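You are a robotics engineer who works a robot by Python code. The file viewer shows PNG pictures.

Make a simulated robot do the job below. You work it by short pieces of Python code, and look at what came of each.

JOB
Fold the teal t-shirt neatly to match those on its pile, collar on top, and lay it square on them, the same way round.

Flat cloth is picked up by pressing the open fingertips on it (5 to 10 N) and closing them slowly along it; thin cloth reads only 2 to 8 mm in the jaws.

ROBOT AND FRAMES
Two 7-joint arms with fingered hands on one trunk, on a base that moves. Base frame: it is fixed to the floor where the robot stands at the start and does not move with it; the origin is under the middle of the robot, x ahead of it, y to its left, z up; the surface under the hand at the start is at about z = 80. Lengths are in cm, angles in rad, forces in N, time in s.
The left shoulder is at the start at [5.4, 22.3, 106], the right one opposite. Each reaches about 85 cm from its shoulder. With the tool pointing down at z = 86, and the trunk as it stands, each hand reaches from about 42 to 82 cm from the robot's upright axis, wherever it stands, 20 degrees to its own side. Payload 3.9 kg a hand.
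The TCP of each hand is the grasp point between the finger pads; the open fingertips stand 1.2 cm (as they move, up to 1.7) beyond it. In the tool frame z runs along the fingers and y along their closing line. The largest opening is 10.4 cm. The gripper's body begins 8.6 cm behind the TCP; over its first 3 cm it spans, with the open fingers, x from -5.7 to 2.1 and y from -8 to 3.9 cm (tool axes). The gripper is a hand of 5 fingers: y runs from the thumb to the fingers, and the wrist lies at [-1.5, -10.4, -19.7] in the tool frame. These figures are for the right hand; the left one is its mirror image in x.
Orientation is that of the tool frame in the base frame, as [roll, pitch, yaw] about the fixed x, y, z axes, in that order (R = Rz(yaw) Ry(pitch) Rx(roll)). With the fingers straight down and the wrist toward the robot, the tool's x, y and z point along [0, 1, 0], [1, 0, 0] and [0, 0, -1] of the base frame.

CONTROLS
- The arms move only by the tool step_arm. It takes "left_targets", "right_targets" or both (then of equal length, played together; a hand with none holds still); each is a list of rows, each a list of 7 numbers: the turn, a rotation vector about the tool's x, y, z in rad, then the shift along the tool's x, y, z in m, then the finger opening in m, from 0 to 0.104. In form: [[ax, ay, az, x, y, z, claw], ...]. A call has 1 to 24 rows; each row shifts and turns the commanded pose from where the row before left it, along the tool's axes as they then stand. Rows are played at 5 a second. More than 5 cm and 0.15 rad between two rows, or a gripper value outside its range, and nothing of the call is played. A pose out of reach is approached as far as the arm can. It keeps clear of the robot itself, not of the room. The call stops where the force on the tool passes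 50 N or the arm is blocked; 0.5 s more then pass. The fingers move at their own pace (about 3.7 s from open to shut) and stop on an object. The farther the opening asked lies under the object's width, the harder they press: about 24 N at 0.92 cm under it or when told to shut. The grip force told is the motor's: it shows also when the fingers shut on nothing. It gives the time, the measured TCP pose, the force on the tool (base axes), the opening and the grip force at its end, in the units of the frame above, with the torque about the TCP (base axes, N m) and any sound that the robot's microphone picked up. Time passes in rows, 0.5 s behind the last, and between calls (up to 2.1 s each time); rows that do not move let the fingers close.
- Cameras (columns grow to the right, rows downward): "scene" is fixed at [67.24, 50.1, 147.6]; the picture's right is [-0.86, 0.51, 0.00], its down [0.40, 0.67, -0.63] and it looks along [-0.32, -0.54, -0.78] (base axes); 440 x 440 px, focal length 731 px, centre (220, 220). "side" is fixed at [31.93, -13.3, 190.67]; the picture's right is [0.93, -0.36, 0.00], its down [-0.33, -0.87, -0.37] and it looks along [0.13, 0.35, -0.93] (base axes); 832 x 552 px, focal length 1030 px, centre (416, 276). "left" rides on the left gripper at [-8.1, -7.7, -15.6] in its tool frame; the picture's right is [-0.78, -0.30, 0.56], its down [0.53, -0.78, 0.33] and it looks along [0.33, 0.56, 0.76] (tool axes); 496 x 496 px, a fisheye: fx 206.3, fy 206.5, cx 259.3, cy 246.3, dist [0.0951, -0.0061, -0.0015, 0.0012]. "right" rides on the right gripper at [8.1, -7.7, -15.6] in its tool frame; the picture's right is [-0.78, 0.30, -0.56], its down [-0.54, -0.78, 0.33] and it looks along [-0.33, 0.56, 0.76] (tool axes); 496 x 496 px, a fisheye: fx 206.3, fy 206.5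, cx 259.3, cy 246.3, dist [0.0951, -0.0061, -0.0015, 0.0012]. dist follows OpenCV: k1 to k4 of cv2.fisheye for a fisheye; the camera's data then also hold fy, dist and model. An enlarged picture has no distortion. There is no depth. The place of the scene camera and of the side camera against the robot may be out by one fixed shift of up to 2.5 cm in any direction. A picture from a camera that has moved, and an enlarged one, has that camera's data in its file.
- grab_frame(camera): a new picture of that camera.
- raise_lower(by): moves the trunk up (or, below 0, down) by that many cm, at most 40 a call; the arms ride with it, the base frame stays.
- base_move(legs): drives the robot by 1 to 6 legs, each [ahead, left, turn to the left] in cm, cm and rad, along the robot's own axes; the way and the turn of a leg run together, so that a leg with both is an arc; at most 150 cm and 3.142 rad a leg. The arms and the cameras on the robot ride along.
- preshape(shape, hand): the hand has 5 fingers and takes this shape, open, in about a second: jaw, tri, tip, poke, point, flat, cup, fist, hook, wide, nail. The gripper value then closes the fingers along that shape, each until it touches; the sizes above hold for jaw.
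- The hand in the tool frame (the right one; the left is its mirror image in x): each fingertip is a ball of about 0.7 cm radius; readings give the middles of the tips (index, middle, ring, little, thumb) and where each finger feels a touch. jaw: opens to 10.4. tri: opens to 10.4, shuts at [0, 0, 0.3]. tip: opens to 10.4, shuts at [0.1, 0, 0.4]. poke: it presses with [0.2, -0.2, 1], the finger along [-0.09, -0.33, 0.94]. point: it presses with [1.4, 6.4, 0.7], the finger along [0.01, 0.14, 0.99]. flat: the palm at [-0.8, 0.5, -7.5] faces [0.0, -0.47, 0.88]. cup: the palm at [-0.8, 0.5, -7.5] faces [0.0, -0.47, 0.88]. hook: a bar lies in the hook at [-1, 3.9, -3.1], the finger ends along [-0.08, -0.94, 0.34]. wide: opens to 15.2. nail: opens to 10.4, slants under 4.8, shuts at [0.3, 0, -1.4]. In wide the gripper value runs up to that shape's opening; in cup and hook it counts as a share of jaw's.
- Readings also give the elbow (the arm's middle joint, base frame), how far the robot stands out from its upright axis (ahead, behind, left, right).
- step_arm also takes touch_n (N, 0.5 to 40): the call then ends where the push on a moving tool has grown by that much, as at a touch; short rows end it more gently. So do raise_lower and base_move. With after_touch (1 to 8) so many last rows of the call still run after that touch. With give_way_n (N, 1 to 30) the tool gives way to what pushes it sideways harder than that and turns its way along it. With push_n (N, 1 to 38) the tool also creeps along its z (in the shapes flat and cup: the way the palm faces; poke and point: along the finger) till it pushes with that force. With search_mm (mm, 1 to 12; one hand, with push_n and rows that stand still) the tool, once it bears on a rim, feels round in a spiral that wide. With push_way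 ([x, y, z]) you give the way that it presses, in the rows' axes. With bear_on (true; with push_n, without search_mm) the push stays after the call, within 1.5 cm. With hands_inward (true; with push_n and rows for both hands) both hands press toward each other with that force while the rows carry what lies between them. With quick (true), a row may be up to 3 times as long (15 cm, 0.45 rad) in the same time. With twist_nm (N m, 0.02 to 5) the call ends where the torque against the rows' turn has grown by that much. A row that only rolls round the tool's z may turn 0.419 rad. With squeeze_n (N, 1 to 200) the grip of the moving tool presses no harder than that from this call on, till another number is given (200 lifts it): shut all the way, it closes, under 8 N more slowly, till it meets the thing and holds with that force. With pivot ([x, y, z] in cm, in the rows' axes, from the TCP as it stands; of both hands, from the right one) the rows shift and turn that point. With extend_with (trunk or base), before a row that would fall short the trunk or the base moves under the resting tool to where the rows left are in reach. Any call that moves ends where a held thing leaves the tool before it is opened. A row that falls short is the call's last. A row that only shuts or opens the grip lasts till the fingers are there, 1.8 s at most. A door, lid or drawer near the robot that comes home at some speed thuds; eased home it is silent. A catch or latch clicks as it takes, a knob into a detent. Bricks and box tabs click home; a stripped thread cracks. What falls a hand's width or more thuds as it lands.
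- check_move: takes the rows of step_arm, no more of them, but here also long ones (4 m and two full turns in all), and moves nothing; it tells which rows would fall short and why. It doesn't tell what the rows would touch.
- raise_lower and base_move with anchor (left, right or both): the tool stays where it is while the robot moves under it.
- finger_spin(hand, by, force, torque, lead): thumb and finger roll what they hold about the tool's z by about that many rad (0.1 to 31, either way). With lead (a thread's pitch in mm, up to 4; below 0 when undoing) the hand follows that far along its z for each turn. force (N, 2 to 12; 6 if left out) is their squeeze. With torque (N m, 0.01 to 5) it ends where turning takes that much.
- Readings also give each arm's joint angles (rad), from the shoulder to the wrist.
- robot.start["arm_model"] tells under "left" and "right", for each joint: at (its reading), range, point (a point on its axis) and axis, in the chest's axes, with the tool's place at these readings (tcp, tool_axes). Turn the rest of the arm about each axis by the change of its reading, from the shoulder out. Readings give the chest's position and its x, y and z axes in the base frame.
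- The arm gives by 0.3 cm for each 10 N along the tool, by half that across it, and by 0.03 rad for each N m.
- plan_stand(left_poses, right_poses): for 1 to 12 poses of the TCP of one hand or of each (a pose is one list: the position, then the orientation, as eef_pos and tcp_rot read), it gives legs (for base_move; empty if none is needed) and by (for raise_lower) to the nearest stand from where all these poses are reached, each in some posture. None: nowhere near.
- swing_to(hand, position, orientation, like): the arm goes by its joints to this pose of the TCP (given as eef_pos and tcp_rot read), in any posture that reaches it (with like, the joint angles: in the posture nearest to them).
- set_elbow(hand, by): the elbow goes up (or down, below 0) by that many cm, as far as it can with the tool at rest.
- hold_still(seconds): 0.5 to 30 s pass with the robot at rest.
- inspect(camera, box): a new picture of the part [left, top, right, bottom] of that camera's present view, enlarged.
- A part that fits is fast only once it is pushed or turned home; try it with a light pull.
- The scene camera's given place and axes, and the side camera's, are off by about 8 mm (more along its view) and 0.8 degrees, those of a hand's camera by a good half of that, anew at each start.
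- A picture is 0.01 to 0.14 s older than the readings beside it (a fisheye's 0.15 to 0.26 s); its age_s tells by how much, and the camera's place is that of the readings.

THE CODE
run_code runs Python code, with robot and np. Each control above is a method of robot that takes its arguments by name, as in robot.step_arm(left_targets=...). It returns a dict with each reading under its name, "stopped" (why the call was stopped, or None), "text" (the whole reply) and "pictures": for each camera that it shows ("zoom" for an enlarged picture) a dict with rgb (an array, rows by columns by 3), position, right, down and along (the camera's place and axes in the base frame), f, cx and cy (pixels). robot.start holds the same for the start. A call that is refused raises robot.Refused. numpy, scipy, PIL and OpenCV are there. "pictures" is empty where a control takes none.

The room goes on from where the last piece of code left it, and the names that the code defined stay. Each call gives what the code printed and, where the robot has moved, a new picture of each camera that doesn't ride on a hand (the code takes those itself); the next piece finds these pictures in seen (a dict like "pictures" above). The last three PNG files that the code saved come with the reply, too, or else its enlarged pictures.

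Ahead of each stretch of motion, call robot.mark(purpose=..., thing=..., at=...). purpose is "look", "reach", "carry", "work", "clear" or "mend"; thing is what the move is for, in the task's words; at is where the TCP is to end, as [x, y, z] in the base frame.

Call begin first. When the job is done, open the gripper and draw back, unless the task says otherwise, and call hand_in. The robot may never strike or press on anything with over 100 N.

Request:
begin()

```text
The code runs in /workdir/runs/start0.
time_s: 0.0
left_eef_pos: [35.69, 31.37, 110.88]
left_tcp_rot: [3.142, 0.002, 1.573]
left_wrist_force: [0.0, 0.0, 0.0]
left_ft_torque: [0.0, 0.0, 0.0]
left_gripper_width: 10.36
left_grasp_force: 0.1
left_shape: jaw
left_fingertips: [[-0.61, 5.8, 0.38], [1.05, 5.91, 0.36], [2.79, 5.95, -0.02], [4.3, 5.72, -1.92], [-0.03, -5.88, 0.16]]
left_joint angles: [0.365, 1.986, 0.527, 2.161, 1.915, -1.41, 0.757]
left_elbow: [4.2, 51.9, 120.2]
right_eef_pos: [43.7, 0.28, 105.01]
right_tcp_rot: [-3.142, 0.002, 1.569]
right_wrist_force: [0.0, 0.0, 0.0]
right_ft_torque: [0.0, 0.0, 0.0]
right_gripper_width: 10.36
right_grasp_force: 0.1
right_shape: jaw
right_fingertips: [[0.61, 5.86, 0.33], [-1.1, 5.91, 0.42], [-2.84, 5.83, -0.02], [-4.32, 5.64, -1.96], [0.0, -5.92, 0.22]]
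right_joint angles: [2.194, 0.34, -1.431, 1.918, -1.703, 1.703, -1.583]
right_elbow: [33.5, -31.3, 120.4]
trunk travel left (down, up): [-18.3, 20.8]
robot x, y, heading: [-0.02, 0.27, -0.006]
stands out: [51.0, 42.0, 60.0, 37.0]
chest position: [1.57, 0.16, 106.54]
chest axes: [[0.9878, -0.0002, -0.1555], [0.0, 1.0, -0.0015], [0.1555, 0.0015, 0.9878]]
at 0 s; pictures: scene, side
```

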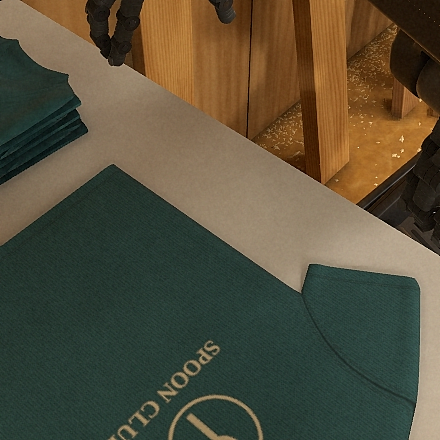

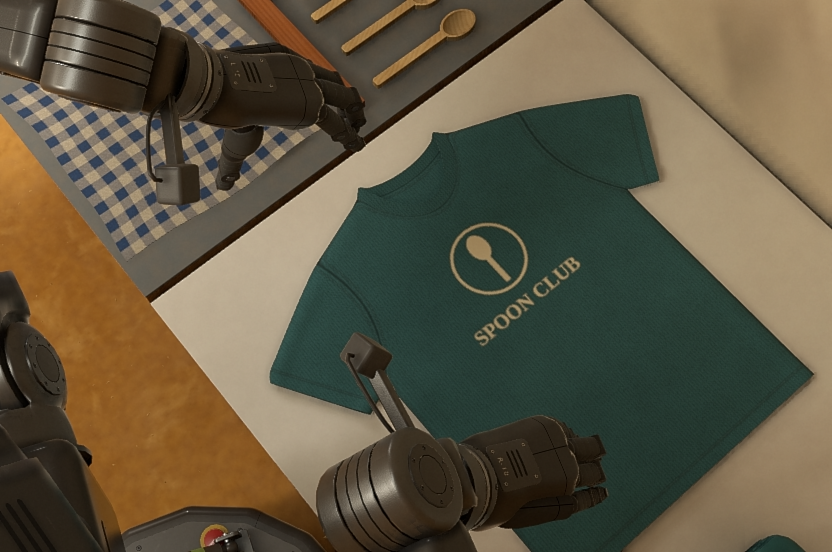

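```python
from PIL import Image
import cv2, json
print(robot.start.keys())
P={}
for c in ['scene','side','left','right']:
    r=robot.grab_frame(camera=c); P[c]=r['pictures'][c]
    print(c,{k:v for k,v in P[c].items() if k!='rgb'})
Image.fromarray(P['left']['rgb']).resize((992,992),Image.LANCZOS).save('l.png')
Image.fromarray(P['right']['rgb']).resize((992,992),Image.LANCZOS).save('r.png')
Image.fromarray(P['scene']['rgb']).resize((880,880),Image.LANCZOS).save('s.png')
print(robot.start['arm_model'])
```

```text
dict_keys(['stopped', 'text', 'time_s', 'left_eef_pos', 'left_tcp_rot', 'left_wrist_force', 'left_ft_torque', 'left_gripper_width', 'left_grasp_force', 'left_shape', 'left_fingertips', 'left_joint angles', 'left_elbow', 'right_eef_pos', 'right_tcp_rot', 'right_wrist_force', 'right_ft_torque', 'right_gripper_width', 'right_grasp_force', 'right_shape', 'right_fingertips', 'right_joint angles', 'right_elbow', 'trunk travel left (down, up)', 'robot x, y, heading', 'stands out', 'chest position', 'chest axes', 'pictures', 'arm_model'])
scene {'position': array([ 67.24,  50.1 , 147.6 ]), 'right': array([-0.8602,  0.5099,  0.    ]), 'down': array([ 0.3952,  0.6667, -0.632 ]), 'along': array([-0.3222, -0.5436, -0.775 ]), 'f': 731.1, 'cx': 220.0, 'cy': 220.0, 'age_s': 0.102}
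side {'position': array([ 31.93, -13.3 , 190.67]), 'right': array([ 0.9345, -0.3559,  0.    ]), 'down': array([-0.3306, -0.8679, -0.3708]), 'along': array([ 0.132 ,  0.3465, -0.9287]), 'f': 1030.0, 'cx': 416.0, 'cy': 276.0, 'age_s': 0.108}
left {'position': array([ 27.83,  23.23, 126.51]), 'right': array([-0.2945, -0.7782, -0.5547]), 'down': array([-0.7777,  0.5324, -0.3342]), 'along': array([ 0.5553,  0.333 , -0.762 ]), 'f': 206.3, 'cx': 259.3, 'cy': 246.3, 'fy': 206.5, 'dist': array([ 0.0951, -0.0061, -0.0015,  0.0012]), 'model': 'fisheye', 'age_s': 0.194}
right {'position': array([ 35.92,   8.42, 120.56]), 'right': array([ 0.2955, -0.7746,  0.5591]), 'down': array([-0.7774, -0.5351, -0.3306]), 'along': array([ 0.5552, -0.337 , -0.7603]), 'f': 206.3, 'cx': 259.3, 'cy': 246.3, 'fy': 206.5, 'dist': array([ 0.0951, -0.0061, -0.0015,  0.0012]), 'model': 'fisheye', 'age_s': 0.199}
{'left': {'at': [0.36495, 1.98671, 0.52674, 2.15984, 1.91393, -1.40953, 0.75747], 'range': [[-1.15192, 2.96706], [-0.40143, 2.56563], [-2.56563, 2.56563], [0.03491, 2.51327], [-2.86234, 2.86234], [-2.00713, 2.00713], [-3.00197, 3.00197]], 'point': [[3.91, 15.2, 0.07], [3.9, 22.15, 0.08], [2.48, 31.13, 3.81], [0.45, 51.69, 13.97], [6.87, 46.42, 19.32], [19.52, 32.49, 27.62], [23.47, 32.5, 23.8]], 'axis': [[0.0002, -1.0, -0.0015], [0.9339, -0.0003, 0.3577], [0.1447, -0.9141, -0.3787], [0.7521, 0.3503, -0.5582], [-0.615, 0.6775, -0.4034], [-0.4761, -0.7269, -0.495], [-0.7192, -0.0021, 0.6948]], 'slides': [False, False, False, False, False, False, False], 'tcp': [32.92, 31.04, 9.76], 'tool_axes': [[-0.0018, 1.0, 0.0011], [0.9877, 0.0017, 0.1562], [0.1562, 0.0014, -0.9877]]}, 'right': {'at': [2.19336, 0.33947, -1.431, 1.91724, -1.70327, 1.70309, -1.58354], 'range': [[-1.15192, 2.96706], [-0.40143, 2.56563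], [-2.56563, 2.56563], [0.03491, 2.51327], [-2.86234, 2.86234], [-2.00713, 2.00713], [-3.00197, 3.00197]], 'point': [[3.91, -15.51, 0.03], [3.91, -22.46, 0.02], [11.44, -25.74, 5.42], [29.37, -31.53, 18.65], [30.11, -21.93, 20.88], [28.37, -1.55, 22.98], [32.32, -1.55, 19.15]], 'axis': [[0.0002, -1.0, -0.0015], [0.5838, 0.0013, -0.8119], [0.7657, -0.3336, 0.55], [-0.6157, -0.1327, 0.7767], [-0.0849, 0.9911, 0.102], [-0.6951, 0.0144, -0.7187], [0.7188, 0.0001, -0.6952]], 'slides': [False, False, False, False, False, False, False], 'tcp': [41.76, -0.04, 5.12], 'tool_axes': [[0.0011, 1.0, 0.0012], [0.9878, -0.0012, 0.1557], [0.1557, 0.0011, -0.9878]]}}
at 0 s; pictures: l.png, r.png, s.png
```

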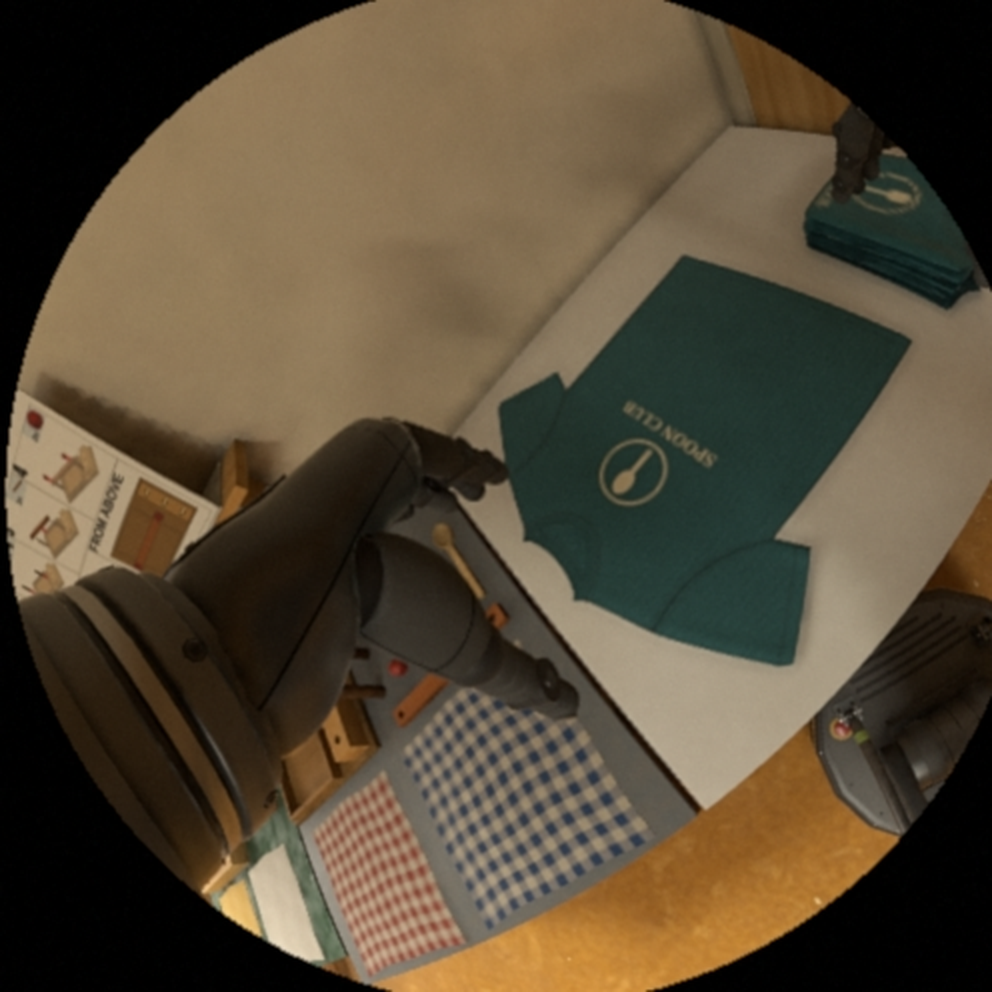

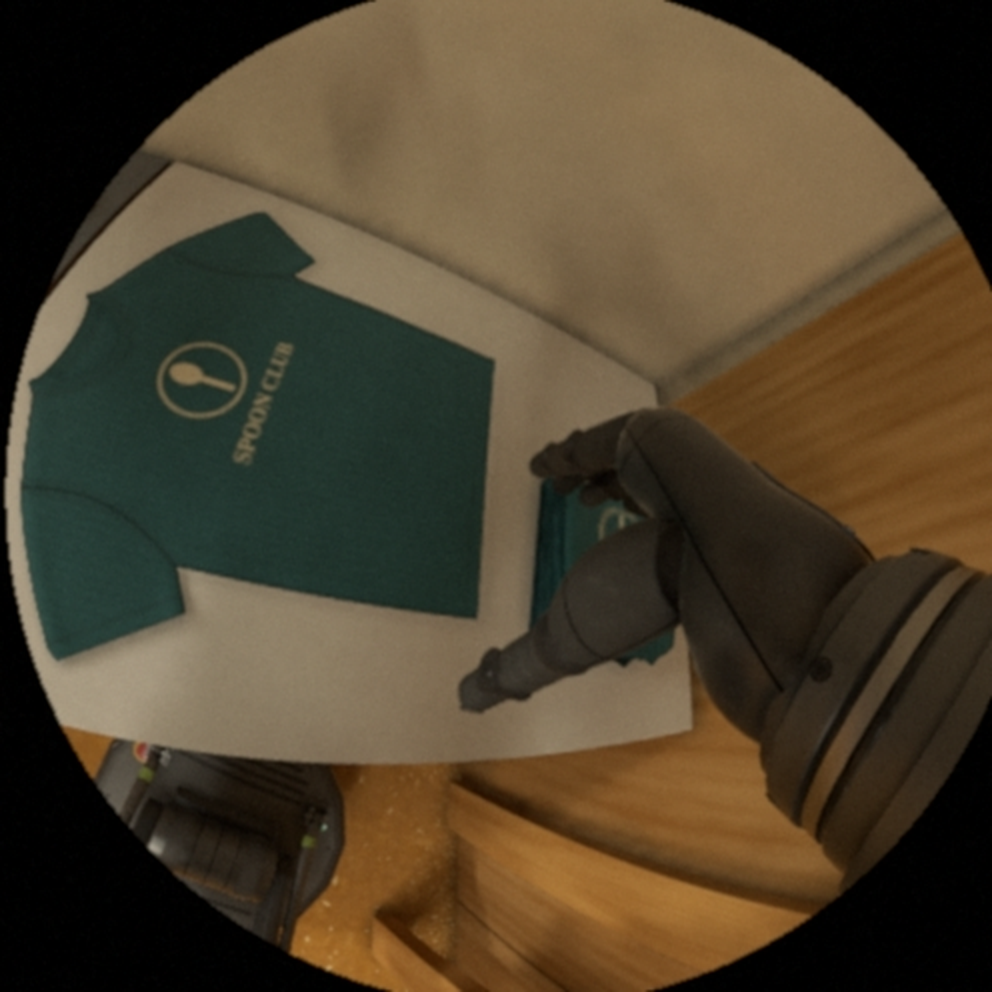

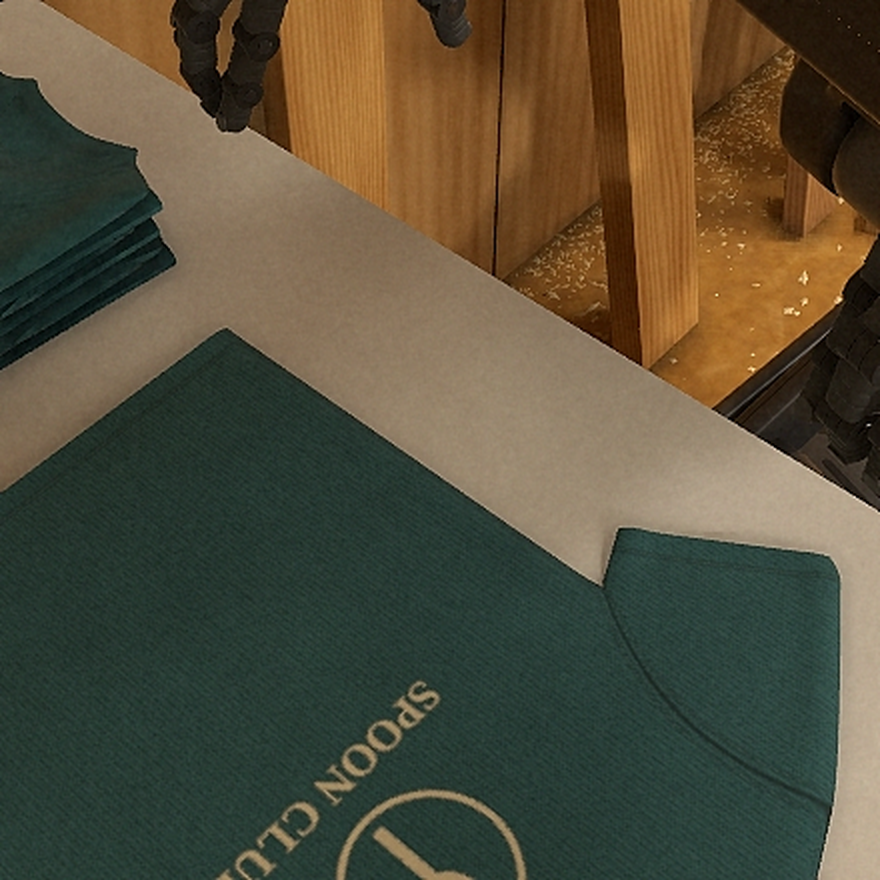

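```python
def proj(c,X):
    X=np.asarray(X,float); d=X-c['position']
    x=d@c['right']; y=d@c['down']; z=d@c['along']
    if c.get('model')=='fisheye':
        r=np.hypot(x,y); th=np.arctan2(r,z); k=c['dist']
        td=th*(1+k[0]*th**2+k[1]*th**4+k[2]*th**6+k[3]*th**8)
        s=td/np.maximum(r,1e-9)
        return np.stack([c['cx']+c['f']*x*s,c['cy']+c['fy']*y*s],-1)
    z=np.where(z>1e-3,z,1e-3)
    return np.stack([c['cx']+c['f']*x/z,c['cy']+c['f']*y/z],-1)
def ray(c,u,v):
    x=(u-c['cx'])/c['f']; y=(v-c['cy'])/c.get('fy',c['f'])
    if c.get('model')=='fisheye':
        td=np.hypot(x,y); k=c['dist']; th=td
        for i in range(30):
            th=td/(1+k[0]*th**2+k[1]*th**4+k[2]*th**6+k[3]*th**8)
        s=np.sin(th)/max(td,1e-9)
        d=x*s*c['right']+y*s*c['down']+np.cos(th)*c['along']
    else: d=x*c['right']+y*c['down']+c['along']
    return d/np.linalg.norm(d)
def hit(c,u,v,z=80):
    d=ray(c,u,v); return c['position']+d*(z-c['position'][2])/d[2]
def tri(obs):
    A=np.zeros((3,3));b=np.zeros(3)
    for c,u,v in obs:
        d=ray(c,u,v);M=np.eye(3)-np.outer(d,d);A+=M;b+=M@c['position']
    X=np.linalg.solve(A,b)
    return X,[round(float(np.linalg.norm(np.cross(X-c['position'],ray(c,u,v)))),2) for c,u,v in obs]
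def ortho(c,z=80,xr=(0,110),yr=(-80,60),s=8,grid=10,gain=1.5):
    xs=np.arange(xr[1],xr[0],-1/s); ys=np.arange(yr[1],yr[0],-1/s)
    Y,X=np.meshgrid(ys,xs); W=np.stack([X,Y,np.full_like(X,z)],-1)
    uv=proj(c,W).astype(np.float32)
    im=cv2.remap(c['rgb'],uv[...,0],uv[...,1],cv2.INTER_CUBIC)
    im=np.clip(im.astype(float)*gain,0,255).astype(np.uint8)
    if grid:
        ov=im.copy()
        for x in range(int(np.ceil(xr[0]/grid)*grid),int(xr[1])+1,grid):
            r=int(round((xr[1]-x)*s)); cv2.line(ov,(0,r),(im.shape[1],r),(255,255,0),1)
        for y in range(int(np.ceil(yr[0]/grid)*grid),int(yr[1])+1,grid):
            r=int(round((yr[1]-y)*s)); cv2.line(ov,(r,0),(r,im.shape[0]),(255,255,0),1)
        im=cv2.addWeighted(im,.7,ov,.3,0)
        for x in range(int(np.ceil(xr[0]/grid)*grid),int(xr[1])+1,grid):
            r=int(round((xr[1]-x)*s)); cv2.putText(im,str(x),(2,r-2),0,.45,(255,255,255),1)
        for y in range(int(np.ceil(yr[0]/grid)*grid),int(yr[1])+1,grid):
            r=int(round((yr[1]-y)*s)); cv2.putText(im,str(y),(r+2,12),0,.45,(255,255,255),1)
    return im
def sv(im,n): Image.fromarray(im).save(n)
for c in ['side','left','right']: sv(ortho(P[c]),'o_%s.png'%c)
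```

```text
at 0 s; pictures: o_side.png, o_left.png, o_right.png
```

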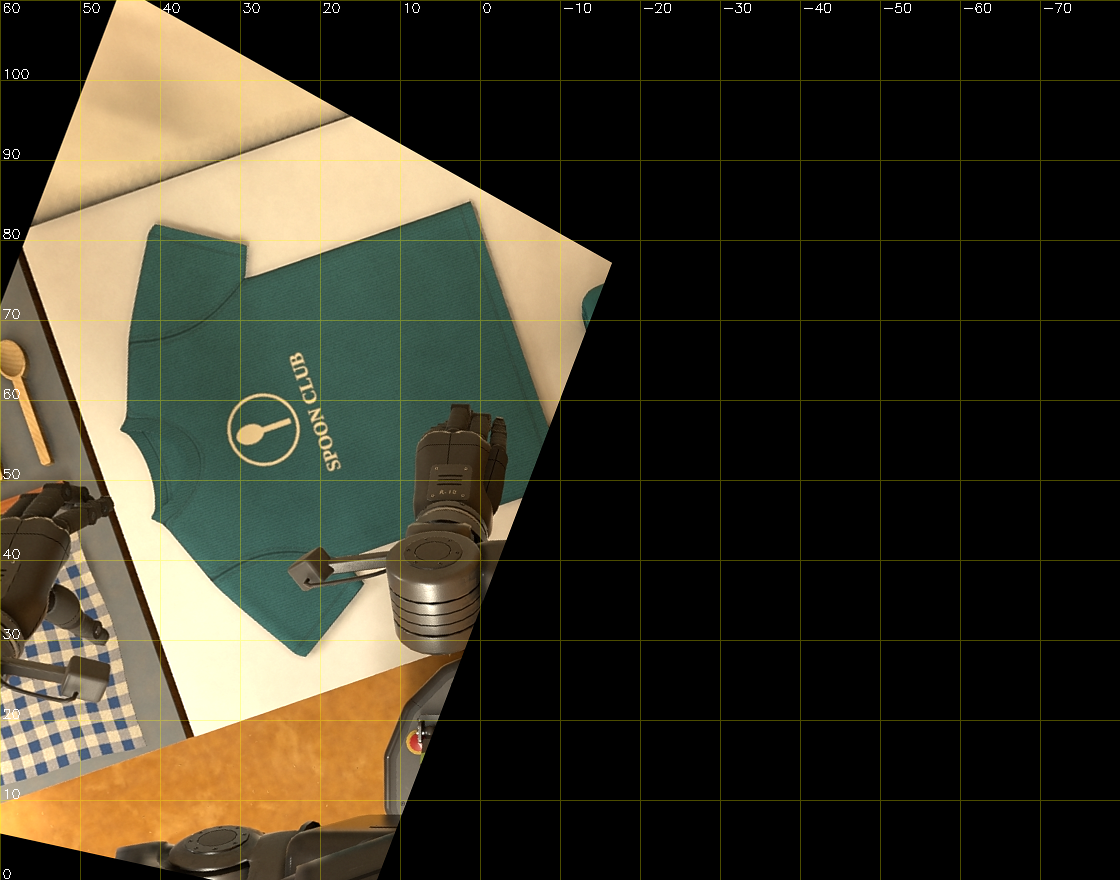

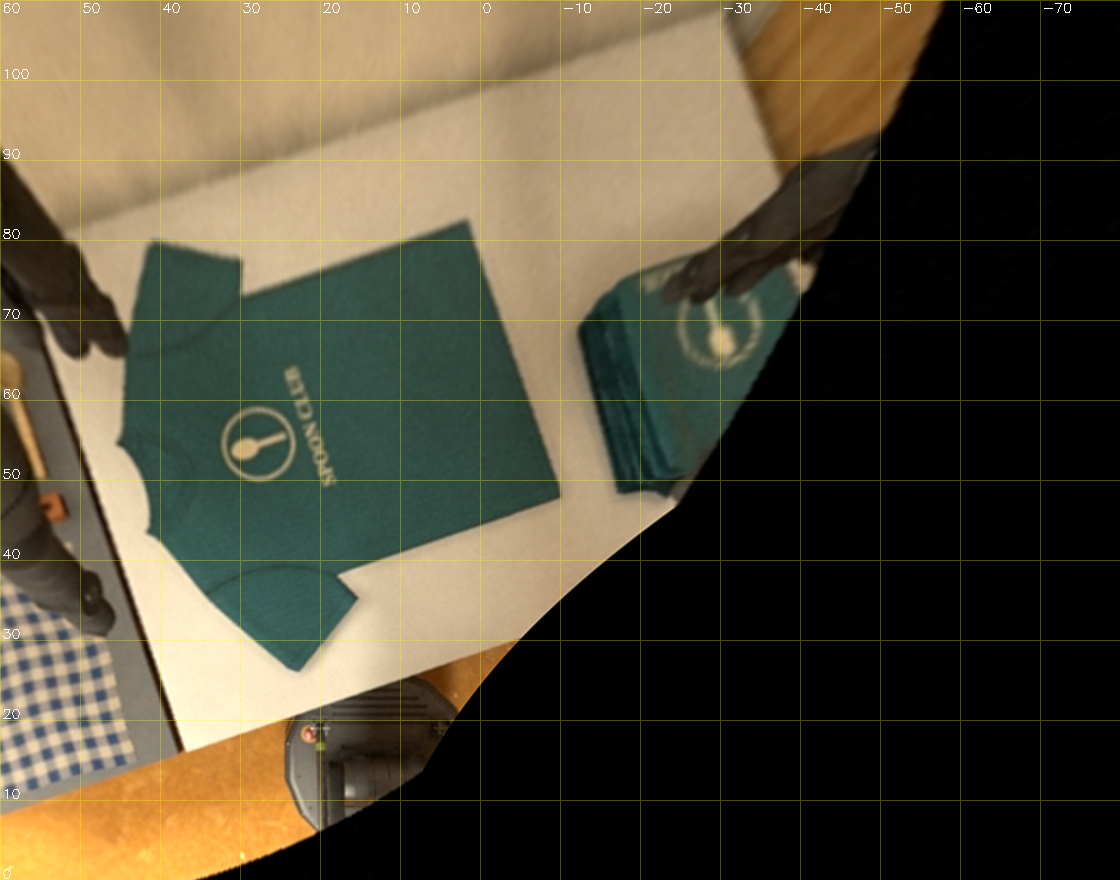

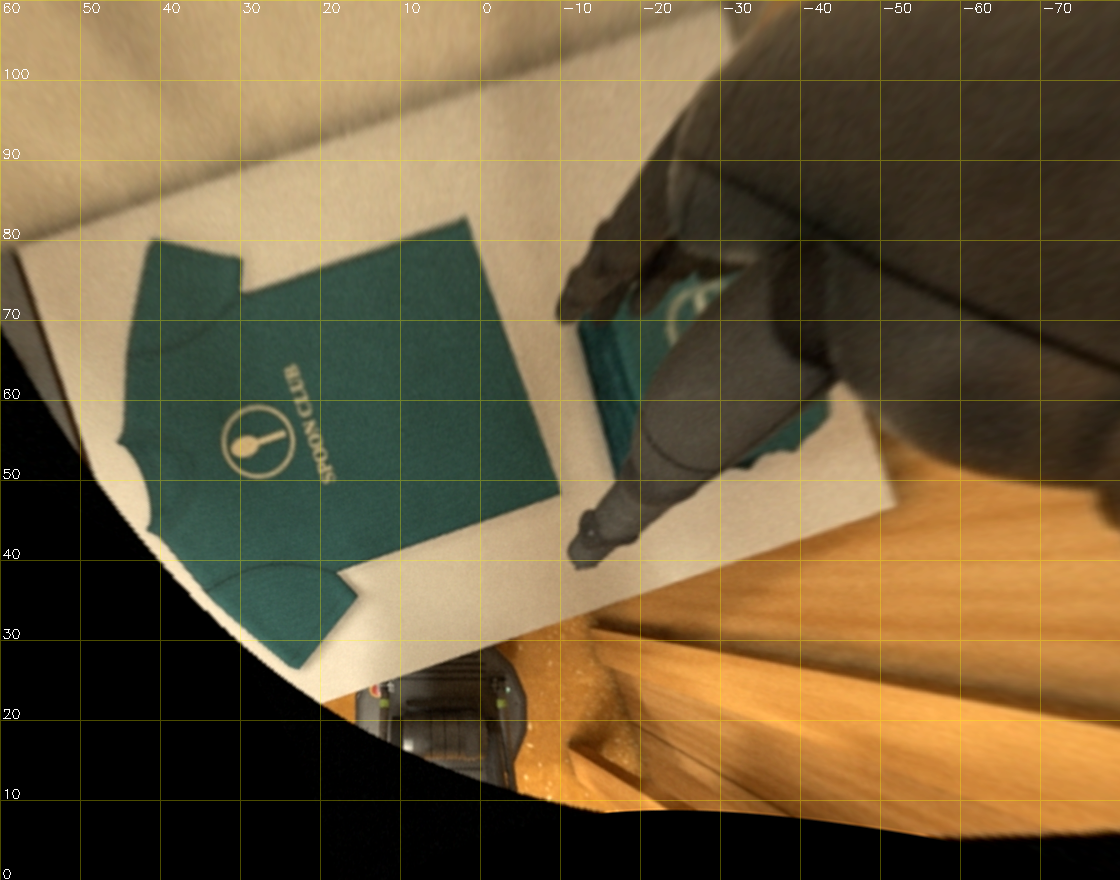

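```python
Z={}
Z['a']=robot.inspect(camera='scene',box=[0,20,130,190])['pictures']['zoom']
Z['b']=robot.inspect(camera='left',box=[390,50,496,170])['pictures']['zoom']
Z['c']=robot.inspect(camera='right',box=[250,220,370,350])['pictures']['zoom']
for k in Z:
    print(Z[k]['rgb'].shape,{a:v for a,v in Z[k].items() if a!='rgb'})
    sv(np.clip(Z[k]['rgb']*1.9,0,255).astype(np.uint8),'z%s.png'%k)
```

```text
(440, 440, 3) {'position': array([ 67.24,  50.1 , 147.6 ]), 'right': array([-0.8602,  0.5099,  0.    ]), 'down': array([ 0.3952,  0.6667, -0.632 ]), 'along': array([-0.3222, -0.5436, -0.775 ]), 'f': 1892.4, 'cx': 569.4, 'cy': 517.6, 'age_s': 0.102}
(496, 496, 3) {'position': array([ 27.83,  23.23, 126.51]), 'right': array([-0.2945, -0.7782, -0.5547]), 'down': array([-0.7777,  0.5324, -0.3342]), 'along': array([ 0.5553,  0.333 , -0.762 ]), 'f': 288.6, 'cx': -122.9, 'cy': 618.6, 'age_s': 0.194}
(496, 496, 3) {'position': array([ 35.92,   8.42, 120.56]), 'right': array([ 0.2955, -0.7746,  0.5591]), 'down': array([-0.7774, -0.5351, -0.3306]), 'along': array([ 0.5552, -0.337 , -0.7603]), 'f': 692.4, 'cx': 50.2, 'cy': 95.0, 'age_s': 0.199}
at 0 s; pictures: za.png, zb.png, zc.png
```

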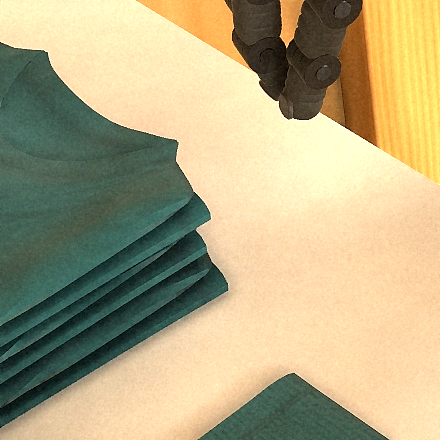

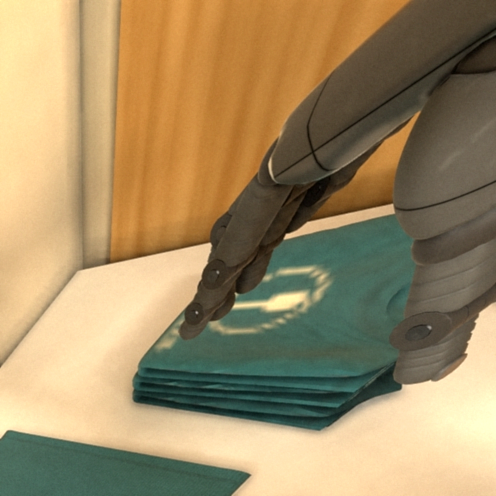

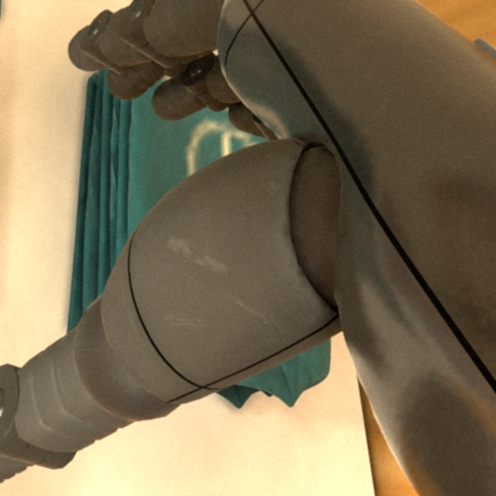

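```python
TH=np.radians(19.0)
RT=np.array([[np.cos(TH),-np.sin(TH),0],[np.sin(TH),np.cos(TH),0],[0,0,1]])
def T2B(p): return np.asarray(p,float)@RT.T
def B2T(p): return np.asarray(p,float)@RT
def camT(c):
    d=dict(c)
    for k in ['position','right','down','along']: d[k]=B2T(c[k])
    return d
sv(ortho(camT(P['right']),z=80.3,xr=(20,105),yr=(-75,45),s=10,grid=5),'a.png')
sv(ortho(camT(P['left']),z=80.3,xr=(20,105),yr=(-75,45),s=10,grid=5),'b.png')
ims=[ortho(camT(P[c]),z=85,xr=(30,70),yr=(-68,-28),s=14,grid=5,gain=2) for c in ['left','right','scene']]
sv(np.hstack(ims),'c.png')
```

```text
at 0 s; pictures: a.png, b.png, c.png
```

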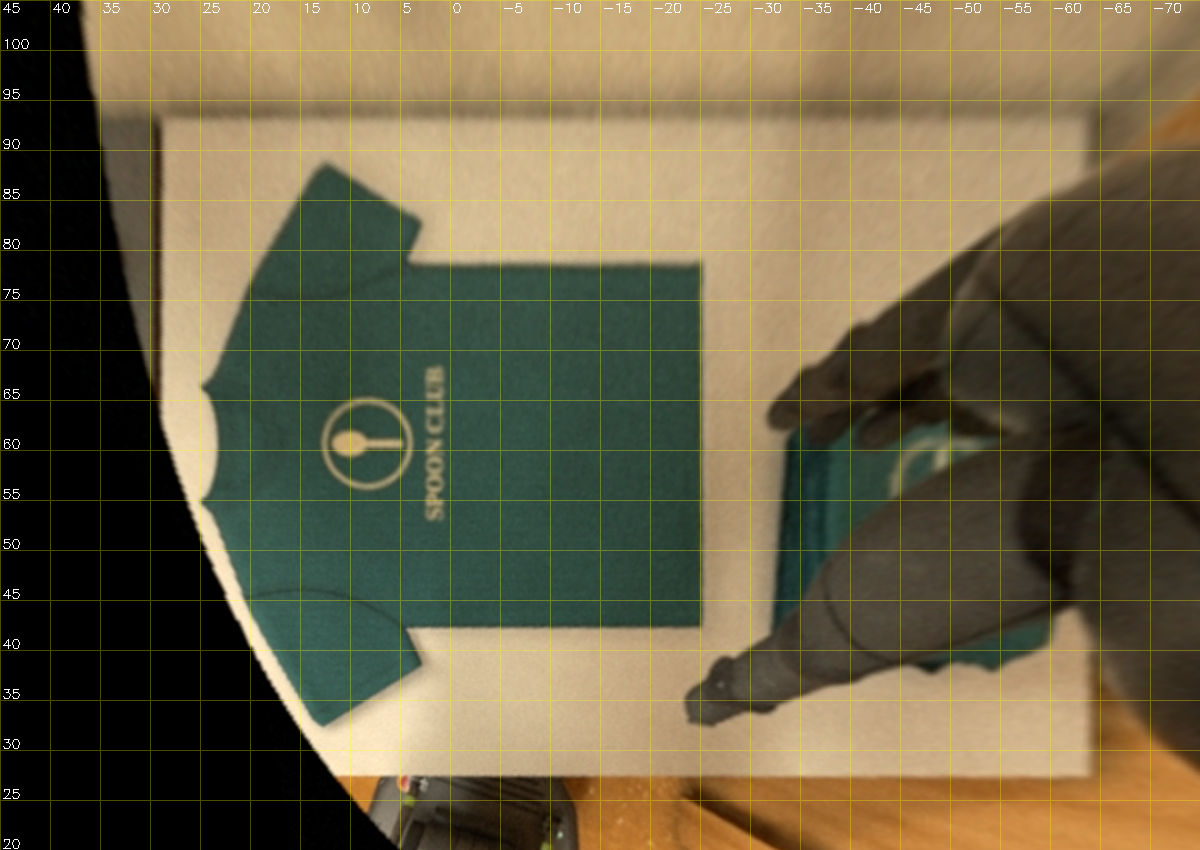

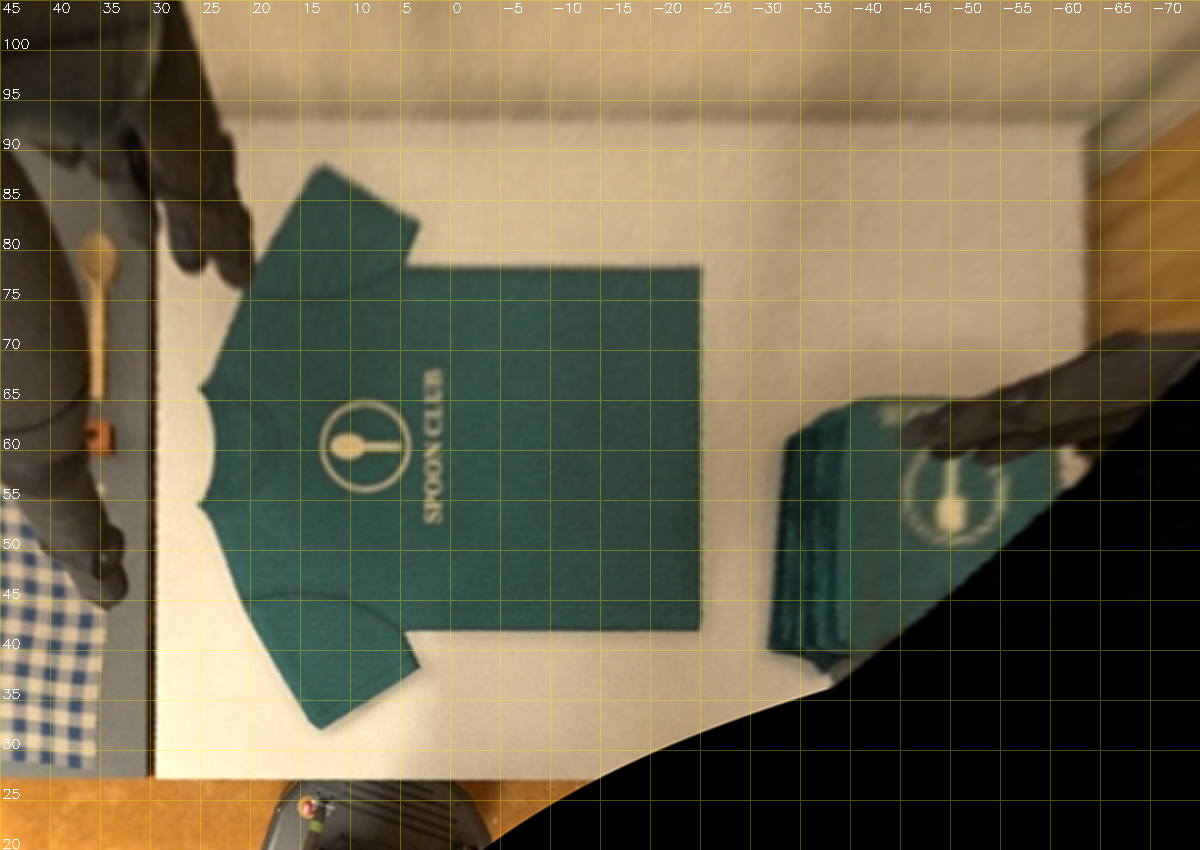

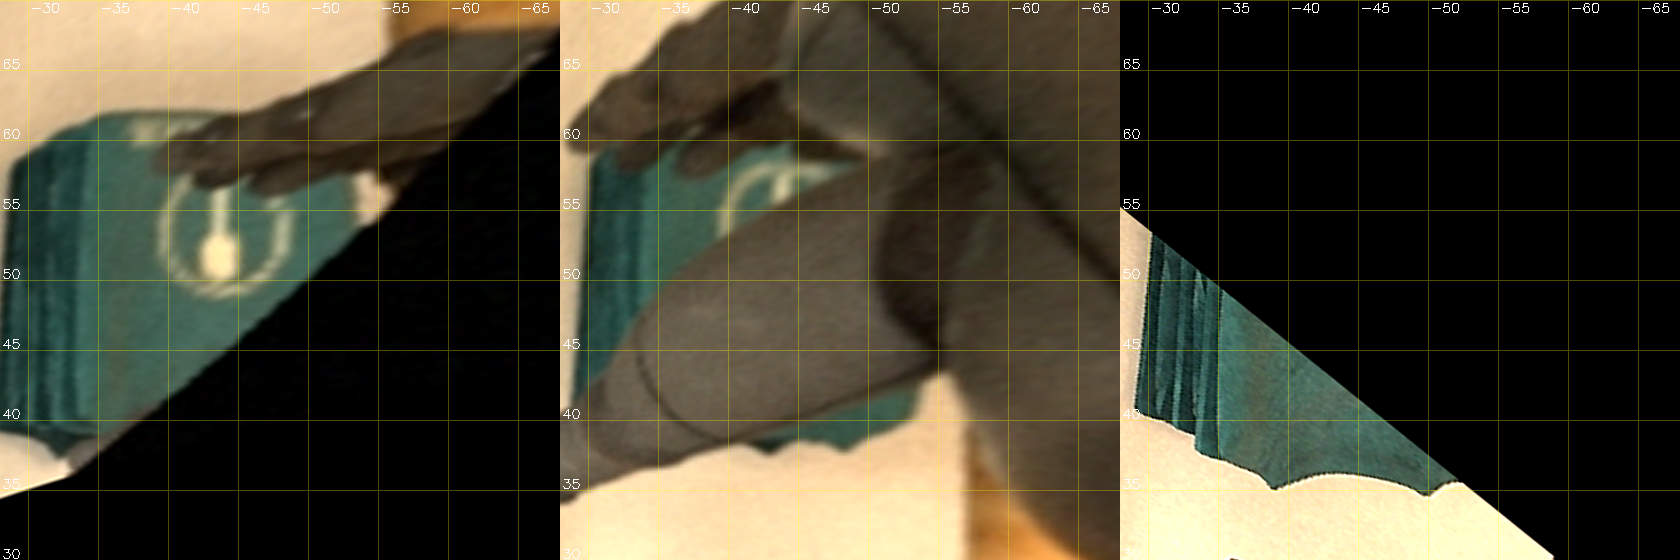

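```python
Z['d']=robot.inspect(camera='scene',box=[290,240,440,390])['pictures']['zoom']
Z['e']=robot.inspect(camera='side',box=[320,110,500,230])['pictures']['zoom']
Z['f']=robot.inspect(camera='side',box=[540,80,720,200])['pictures']['zoom']
Z['g']=robot.inspect(camera='scene',box=[0,30,100,130])['pictures']['zoom']
g=lambda k,gain=1.9: np.clip(Z[k]['rgb']*gain,0,255).astype(np.uint8)
sv(cv2.resize(np.hstack([g('d'),g('g',2.5)]),None,fx=1.6,fy=1.6,interpolation=cv2.INTER_CUBIC),'a.png'); sv(g('e'),'b.png'); sv(g('f'),'c.png')
```

```text
at 0 s; pictures: a.png, b.png, c.png
```

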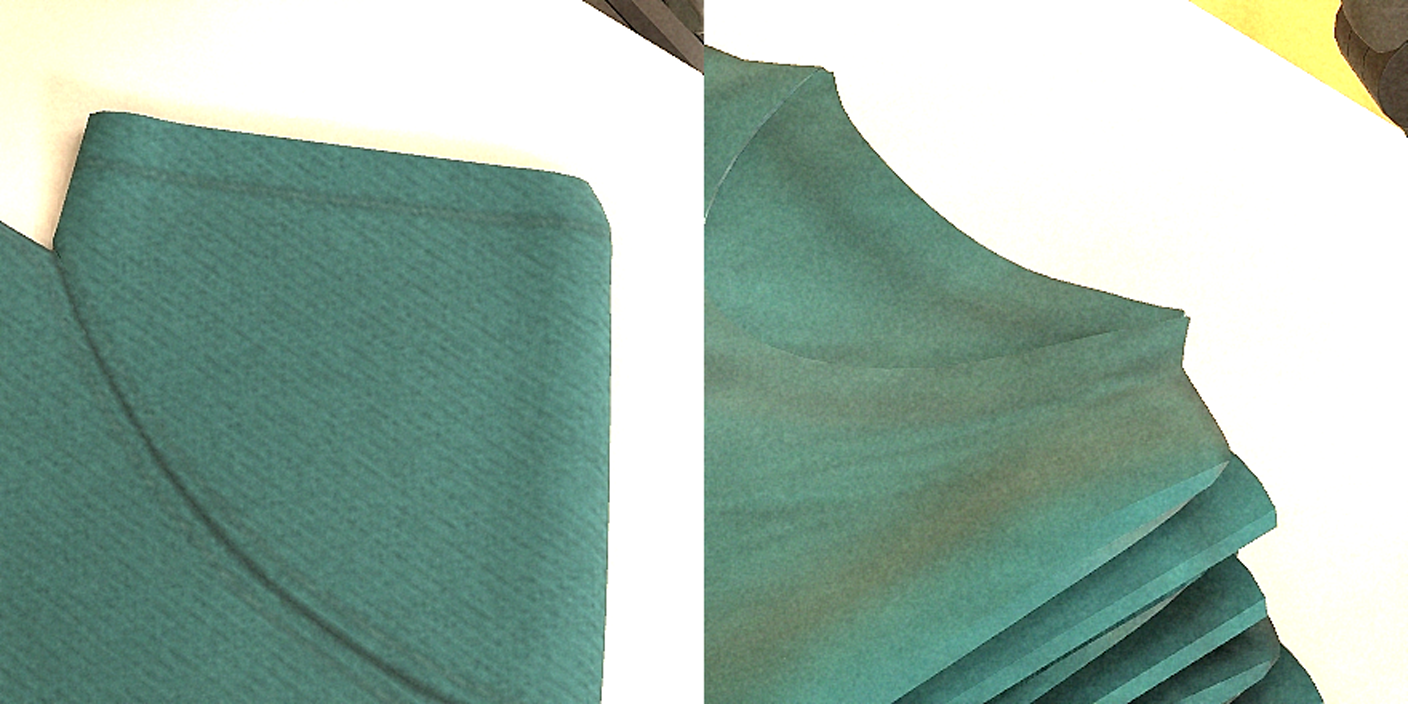

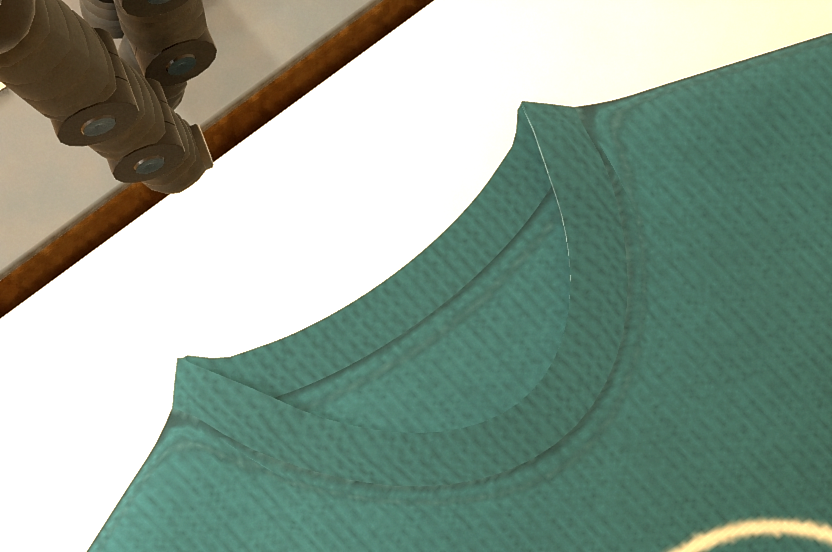

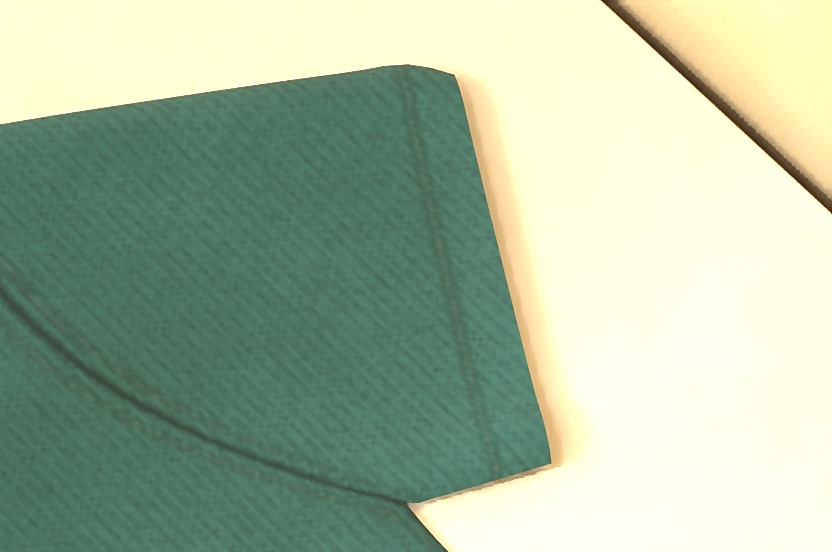

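```python
a=ortho(camT(P['right']),z=0,xr=(-60,60),yr=(-130,60),s=5,grid=10,gain=1.6)
b=ortho(camT(P['left']),z=0,xr=(-60,60),yr=(-60,130),s=5,grid=10,gain=1.6)
c=ortho(camT(P['scene']),z=0,xr=(-60,60),yr=(-130,60),s=5,grid=10,gain=1.6)
sv(a,'a.png');sv(b,'b.png');sv(c,'c.png')
```

```text
at 0 s; pictures: a.png, b.png, c.png
```

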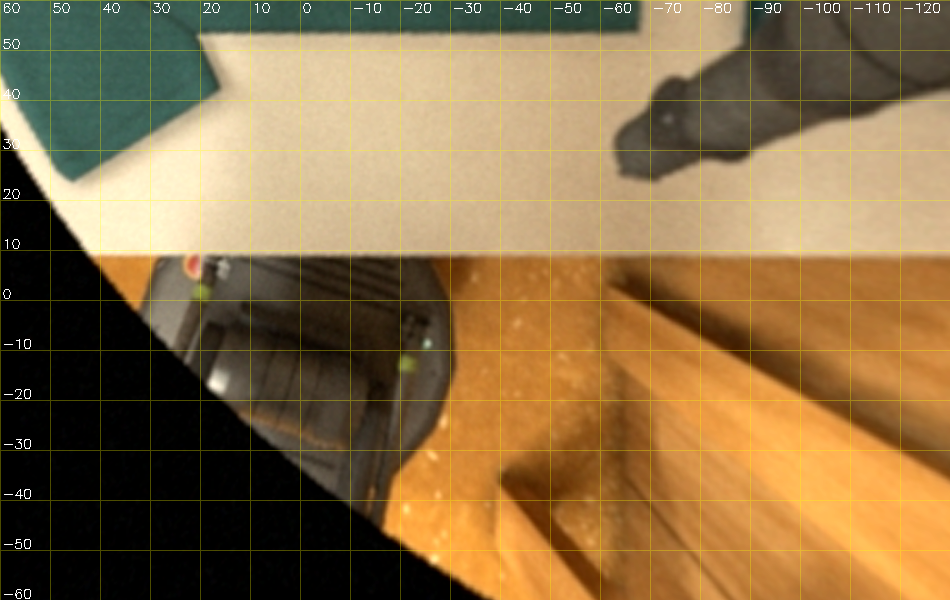

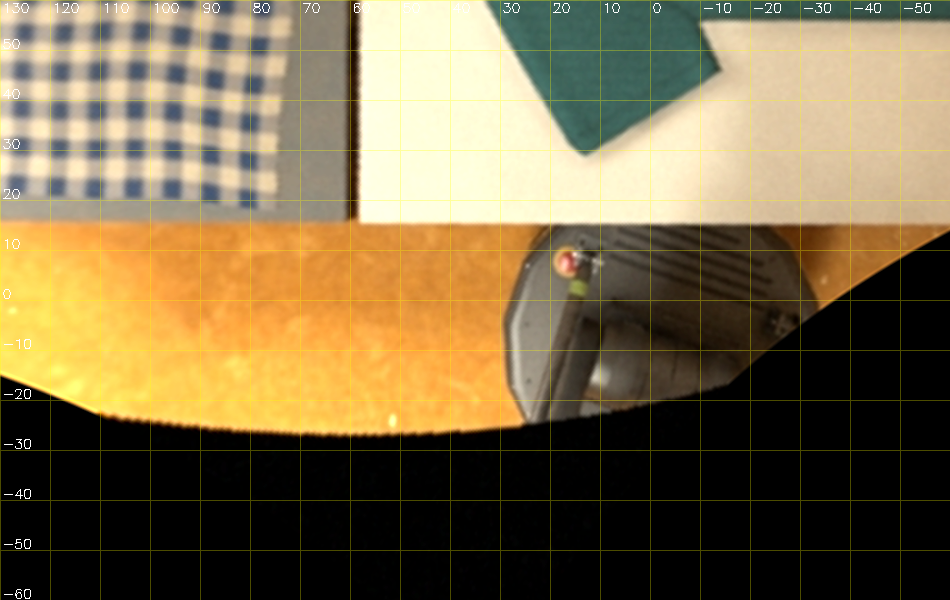

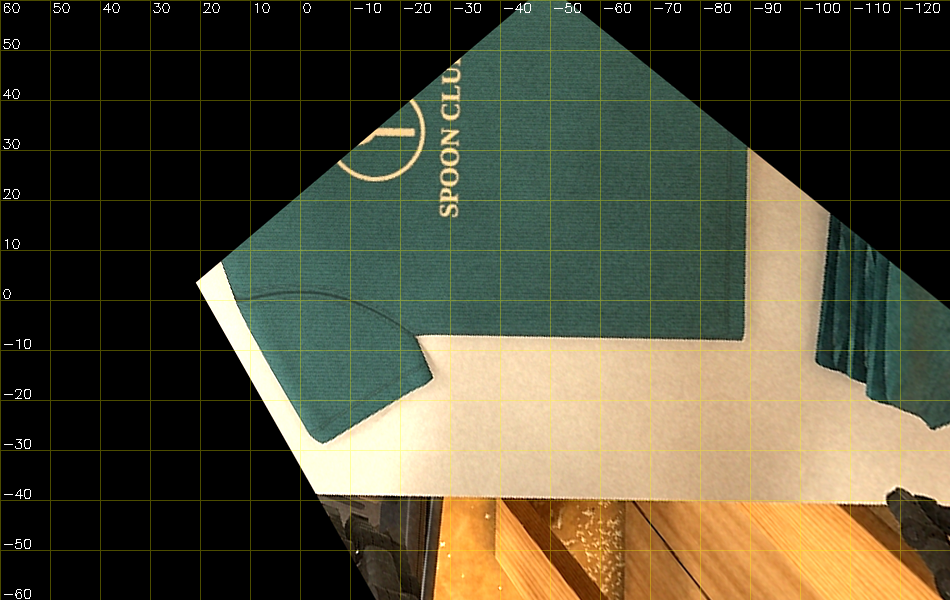

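```python
from scipy.spatial.transform import Rotation as Ro, Slerp
from scipy.optimize import least_squares
S=robot.start
R0=np.array([[0,1,0],[1,0,0],[0,0,-1.]]).T
def ori(yaw=0,tilt=0,roll=0):
    # table frame; yaw: fingers' side turned left (deg); tilt: fingers pointing ahead (deg); roll: fingers pointing left (deg)
    return Ro.from_euler('z',yaw,degrees=True).as_matrix()@Ro.from_euler('y',-tilt,degrees=True).as_matrix()@Ro.from_euler('x',roll,degrees=True).as_matrix()@R0
def pose(h,s=None):
    s=s or S
    return B2T(s[h+'_eef_pos']), RT.T@Ro.from_euler('xyz',s[h+'_tcp_rot']).as_matrix()
def pl(p,R): return list(map(float,T2B(p)))+list(map(float,Ro.from_matrix(RT@R).as_euler('xyz')))
AM=robot.start['arm_model']
def fk(h,q):
    m=AM[h]; R=np.eye(3); t=np.zeros(3); pts=[]
    for i in range(7):
        p=np.array(m['point'][i]); a=np.array(m['axis'][i]); a=a/np.linalg.norm(a)
        pts.append(R@p+t)
        Ri=Ro.from_rotvec(a*(q[i]-m['at'][i])).as_matrix()
        t=R@(p-Ri@p)+t; R=R@Ri
    return R@np.array(m['tcp'])+t, R@np.array(m['tool_axes']).T, np.array(pts)
def chestT(s=None):
    s=s or S
    return B2T(s['chest position']), RT.T@np.array(s['chest axes']).T
def chest_at(u,v,hd,z=106.54,pitch=0.156,fw=1.59):
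    Rz=Ro.from_euler('z',hd,degrees=True).as_matrix()
    return np.array([u,v,z])+Rz@np.array([fw,0,0]), Rz@Ro.from_euler('y',pitch).as_matrix()
def ik(h,p,R,ch,q0,w=0.02):
    cp,cR=ch; pp=cR.T@(np.array(p)-cp); RR=cR.T@R
    rg=np.array(AM[h]['range']); lo=rg[:,0]+.03; hi=rg[:,1]-.03
    q0=np.clip(q0,lo+1e-3,hi-1e-3)
    def f(q):
        a,b,_=fk(h,q)
        return np.r_[a-pp,20*Ro.from_matrix(b.T@RR).as_rotvec(),w*(q-q0)]
    r=least_squares(f,q0,bounds=(lo,hi))
    return r.x,np.linalg.norm(r.fun[:6]),fk(h,r.x)[2]@cR.T+cp
np.set_printoptions(precision=2,suppress=True,linewidth=160)
for h in ['left','right']:
    a,b,pts=fk(h,S[h+'_joint angles']); cp,cR=chestT()
    print(h,cR@a+cp,pose(h)[0],T2B(pts[3]@cR.T+cp),S[h+'_elbow'])
ch=chest_at(0,0,0)
for h,v in [('left',20),('right',-23)]:
    q=np.array(S[h+'_joint angles'])
    for u,z,t in [(55,100,0),(70.3,86,0),(70.3,81,0),(72,95,10),(78,110,25),(84,122,40),(72,110,35),(60,98,30),(50,88,30),(44,82,30)]:
        q,e,pts=ik(h,[u,v,z],ori(0,t),ch,q)
        print(h,u,z,t,'err %.2f'%e,q,pts[3])
```

```text
left [ 43.78  17.9  110.98] [ 43.96  18.04 110.88] [  4.19  51.88 120.17] [4.2, 51.9, 120.2]
right [ 41.26 -14.1  105.12] [ 41.41 -13.96 105.01] [ 33.47 -31.36 120.46] [33.5, -31.3, 120.4]
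left 55 100 0 err 0.00 [-0.44  2.52  0.67  1.84  1.7  -0.83  1.05] [ 22.05  40.06 127.96]
left 70.3 86 0 err 2.46 [-1.12  2.54  1.05  1.35  1.36 -0.74  0.93] [ 32.48  39.37 113.17]
left 70.3 81 0 err 3.78 [-1.12  2.54  0.9   1.4   1.27 -0.59  1.07] [ 32.46  39.5  112.91]
left 72 95 10 err 0.76 [-1.12  2.54  1.27  1.31  1.22 -0.88  0.9 ] [ 32.46  39.22 113.59]
left 78 110 25 err 2.92 [-1.12  2.54  1.56  1.2   1.03 -0.84  0.8 ] [ 32.35  39.15 114.14]
left 84 122 40 err 6.92 [-1.06  2.54  1.57  1.11  0.84 -0.57  0.89] [ 31.83  39.14 115.7 ]
left 72 110 35 err 0.00 [-1.08  2.44  1.5   1.5   0.79 -0.94  1.1 ] [ 30.31  41.79 114.66]
left 60 98 30 err 0.00 [-1.12  2.2   1.34  2.06  0.57 -1.11  1.44] [ 25.58  47.47 111.66]
left 50 88 30 err 0.00 [-1.12  2.13  0.97  2.41  0.17 -1.27  1.83] [ 23.88  48.96 110.45]
left 44 82 30 err 1.17 [-0.95  2.54  0.36  2.48 -0.08 -1.47  2.46] [ 30.72  40.21 116.67]
right 55 100 0 err 0.00 [ 2.03  0.92 -1.53  1.84 -1.83  1.41 -2.21] [ 25.93 -47.28 112.44]
right 70.3 86 0 err 0.00 [ 1.74  0.61 -1.61  1.19 -1.94  1.02 -2.44] [ 33.52 -39.49 106.37]
right 70.3 81 0 err 0.00 [ 1.67  0.6  -1.64  1.17 -2.    0.94 -2.4 ] [ 33.6  -39.26 104.1 ]
right 72 95 10 err 0.00 [ 1.85  0.64 -1.58  1.26 -2.02  1.02 -2.39] [ 32.7  -40.44 109.43]
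right 78 110 25 err 0.00 [ 2.01  0.5  -1.51  0.98 -2.03  0.92 -2.53] [ 33.92 -36.52 114.32]
right 84 122 40 err 0.00 [ 2.1   0.18 -1.4   0.32 -1.91  0.67 -2.93] [ 35.66 -26.49 118.15]
right 72 110 35 err 0.00 [ 1.9   0.75 -1.39  1.5  -2.39  0.99 -2.21] [ 30.33 -43.34 110.76]
right 60 98 30 err 0.00 [ 1.73  1.02 -1.44  2.06 -2.57  1.14 -1.91] [ 24.2  -49.4  106.21]
right 50 88 30 err 1.16 [ 0.87  1.09 -0.8   2.39 -2.83  1.27 -2.  ] [ 17.19 -50.87  94.44]
right 44 82 30 err 2.34 [ 0.01  0.31  0.11  2.48 -2.83  1.17 -2.97] [  2.91 -32.69  74.87]
at 0 s; pictures: none, as the robot has not moved
```

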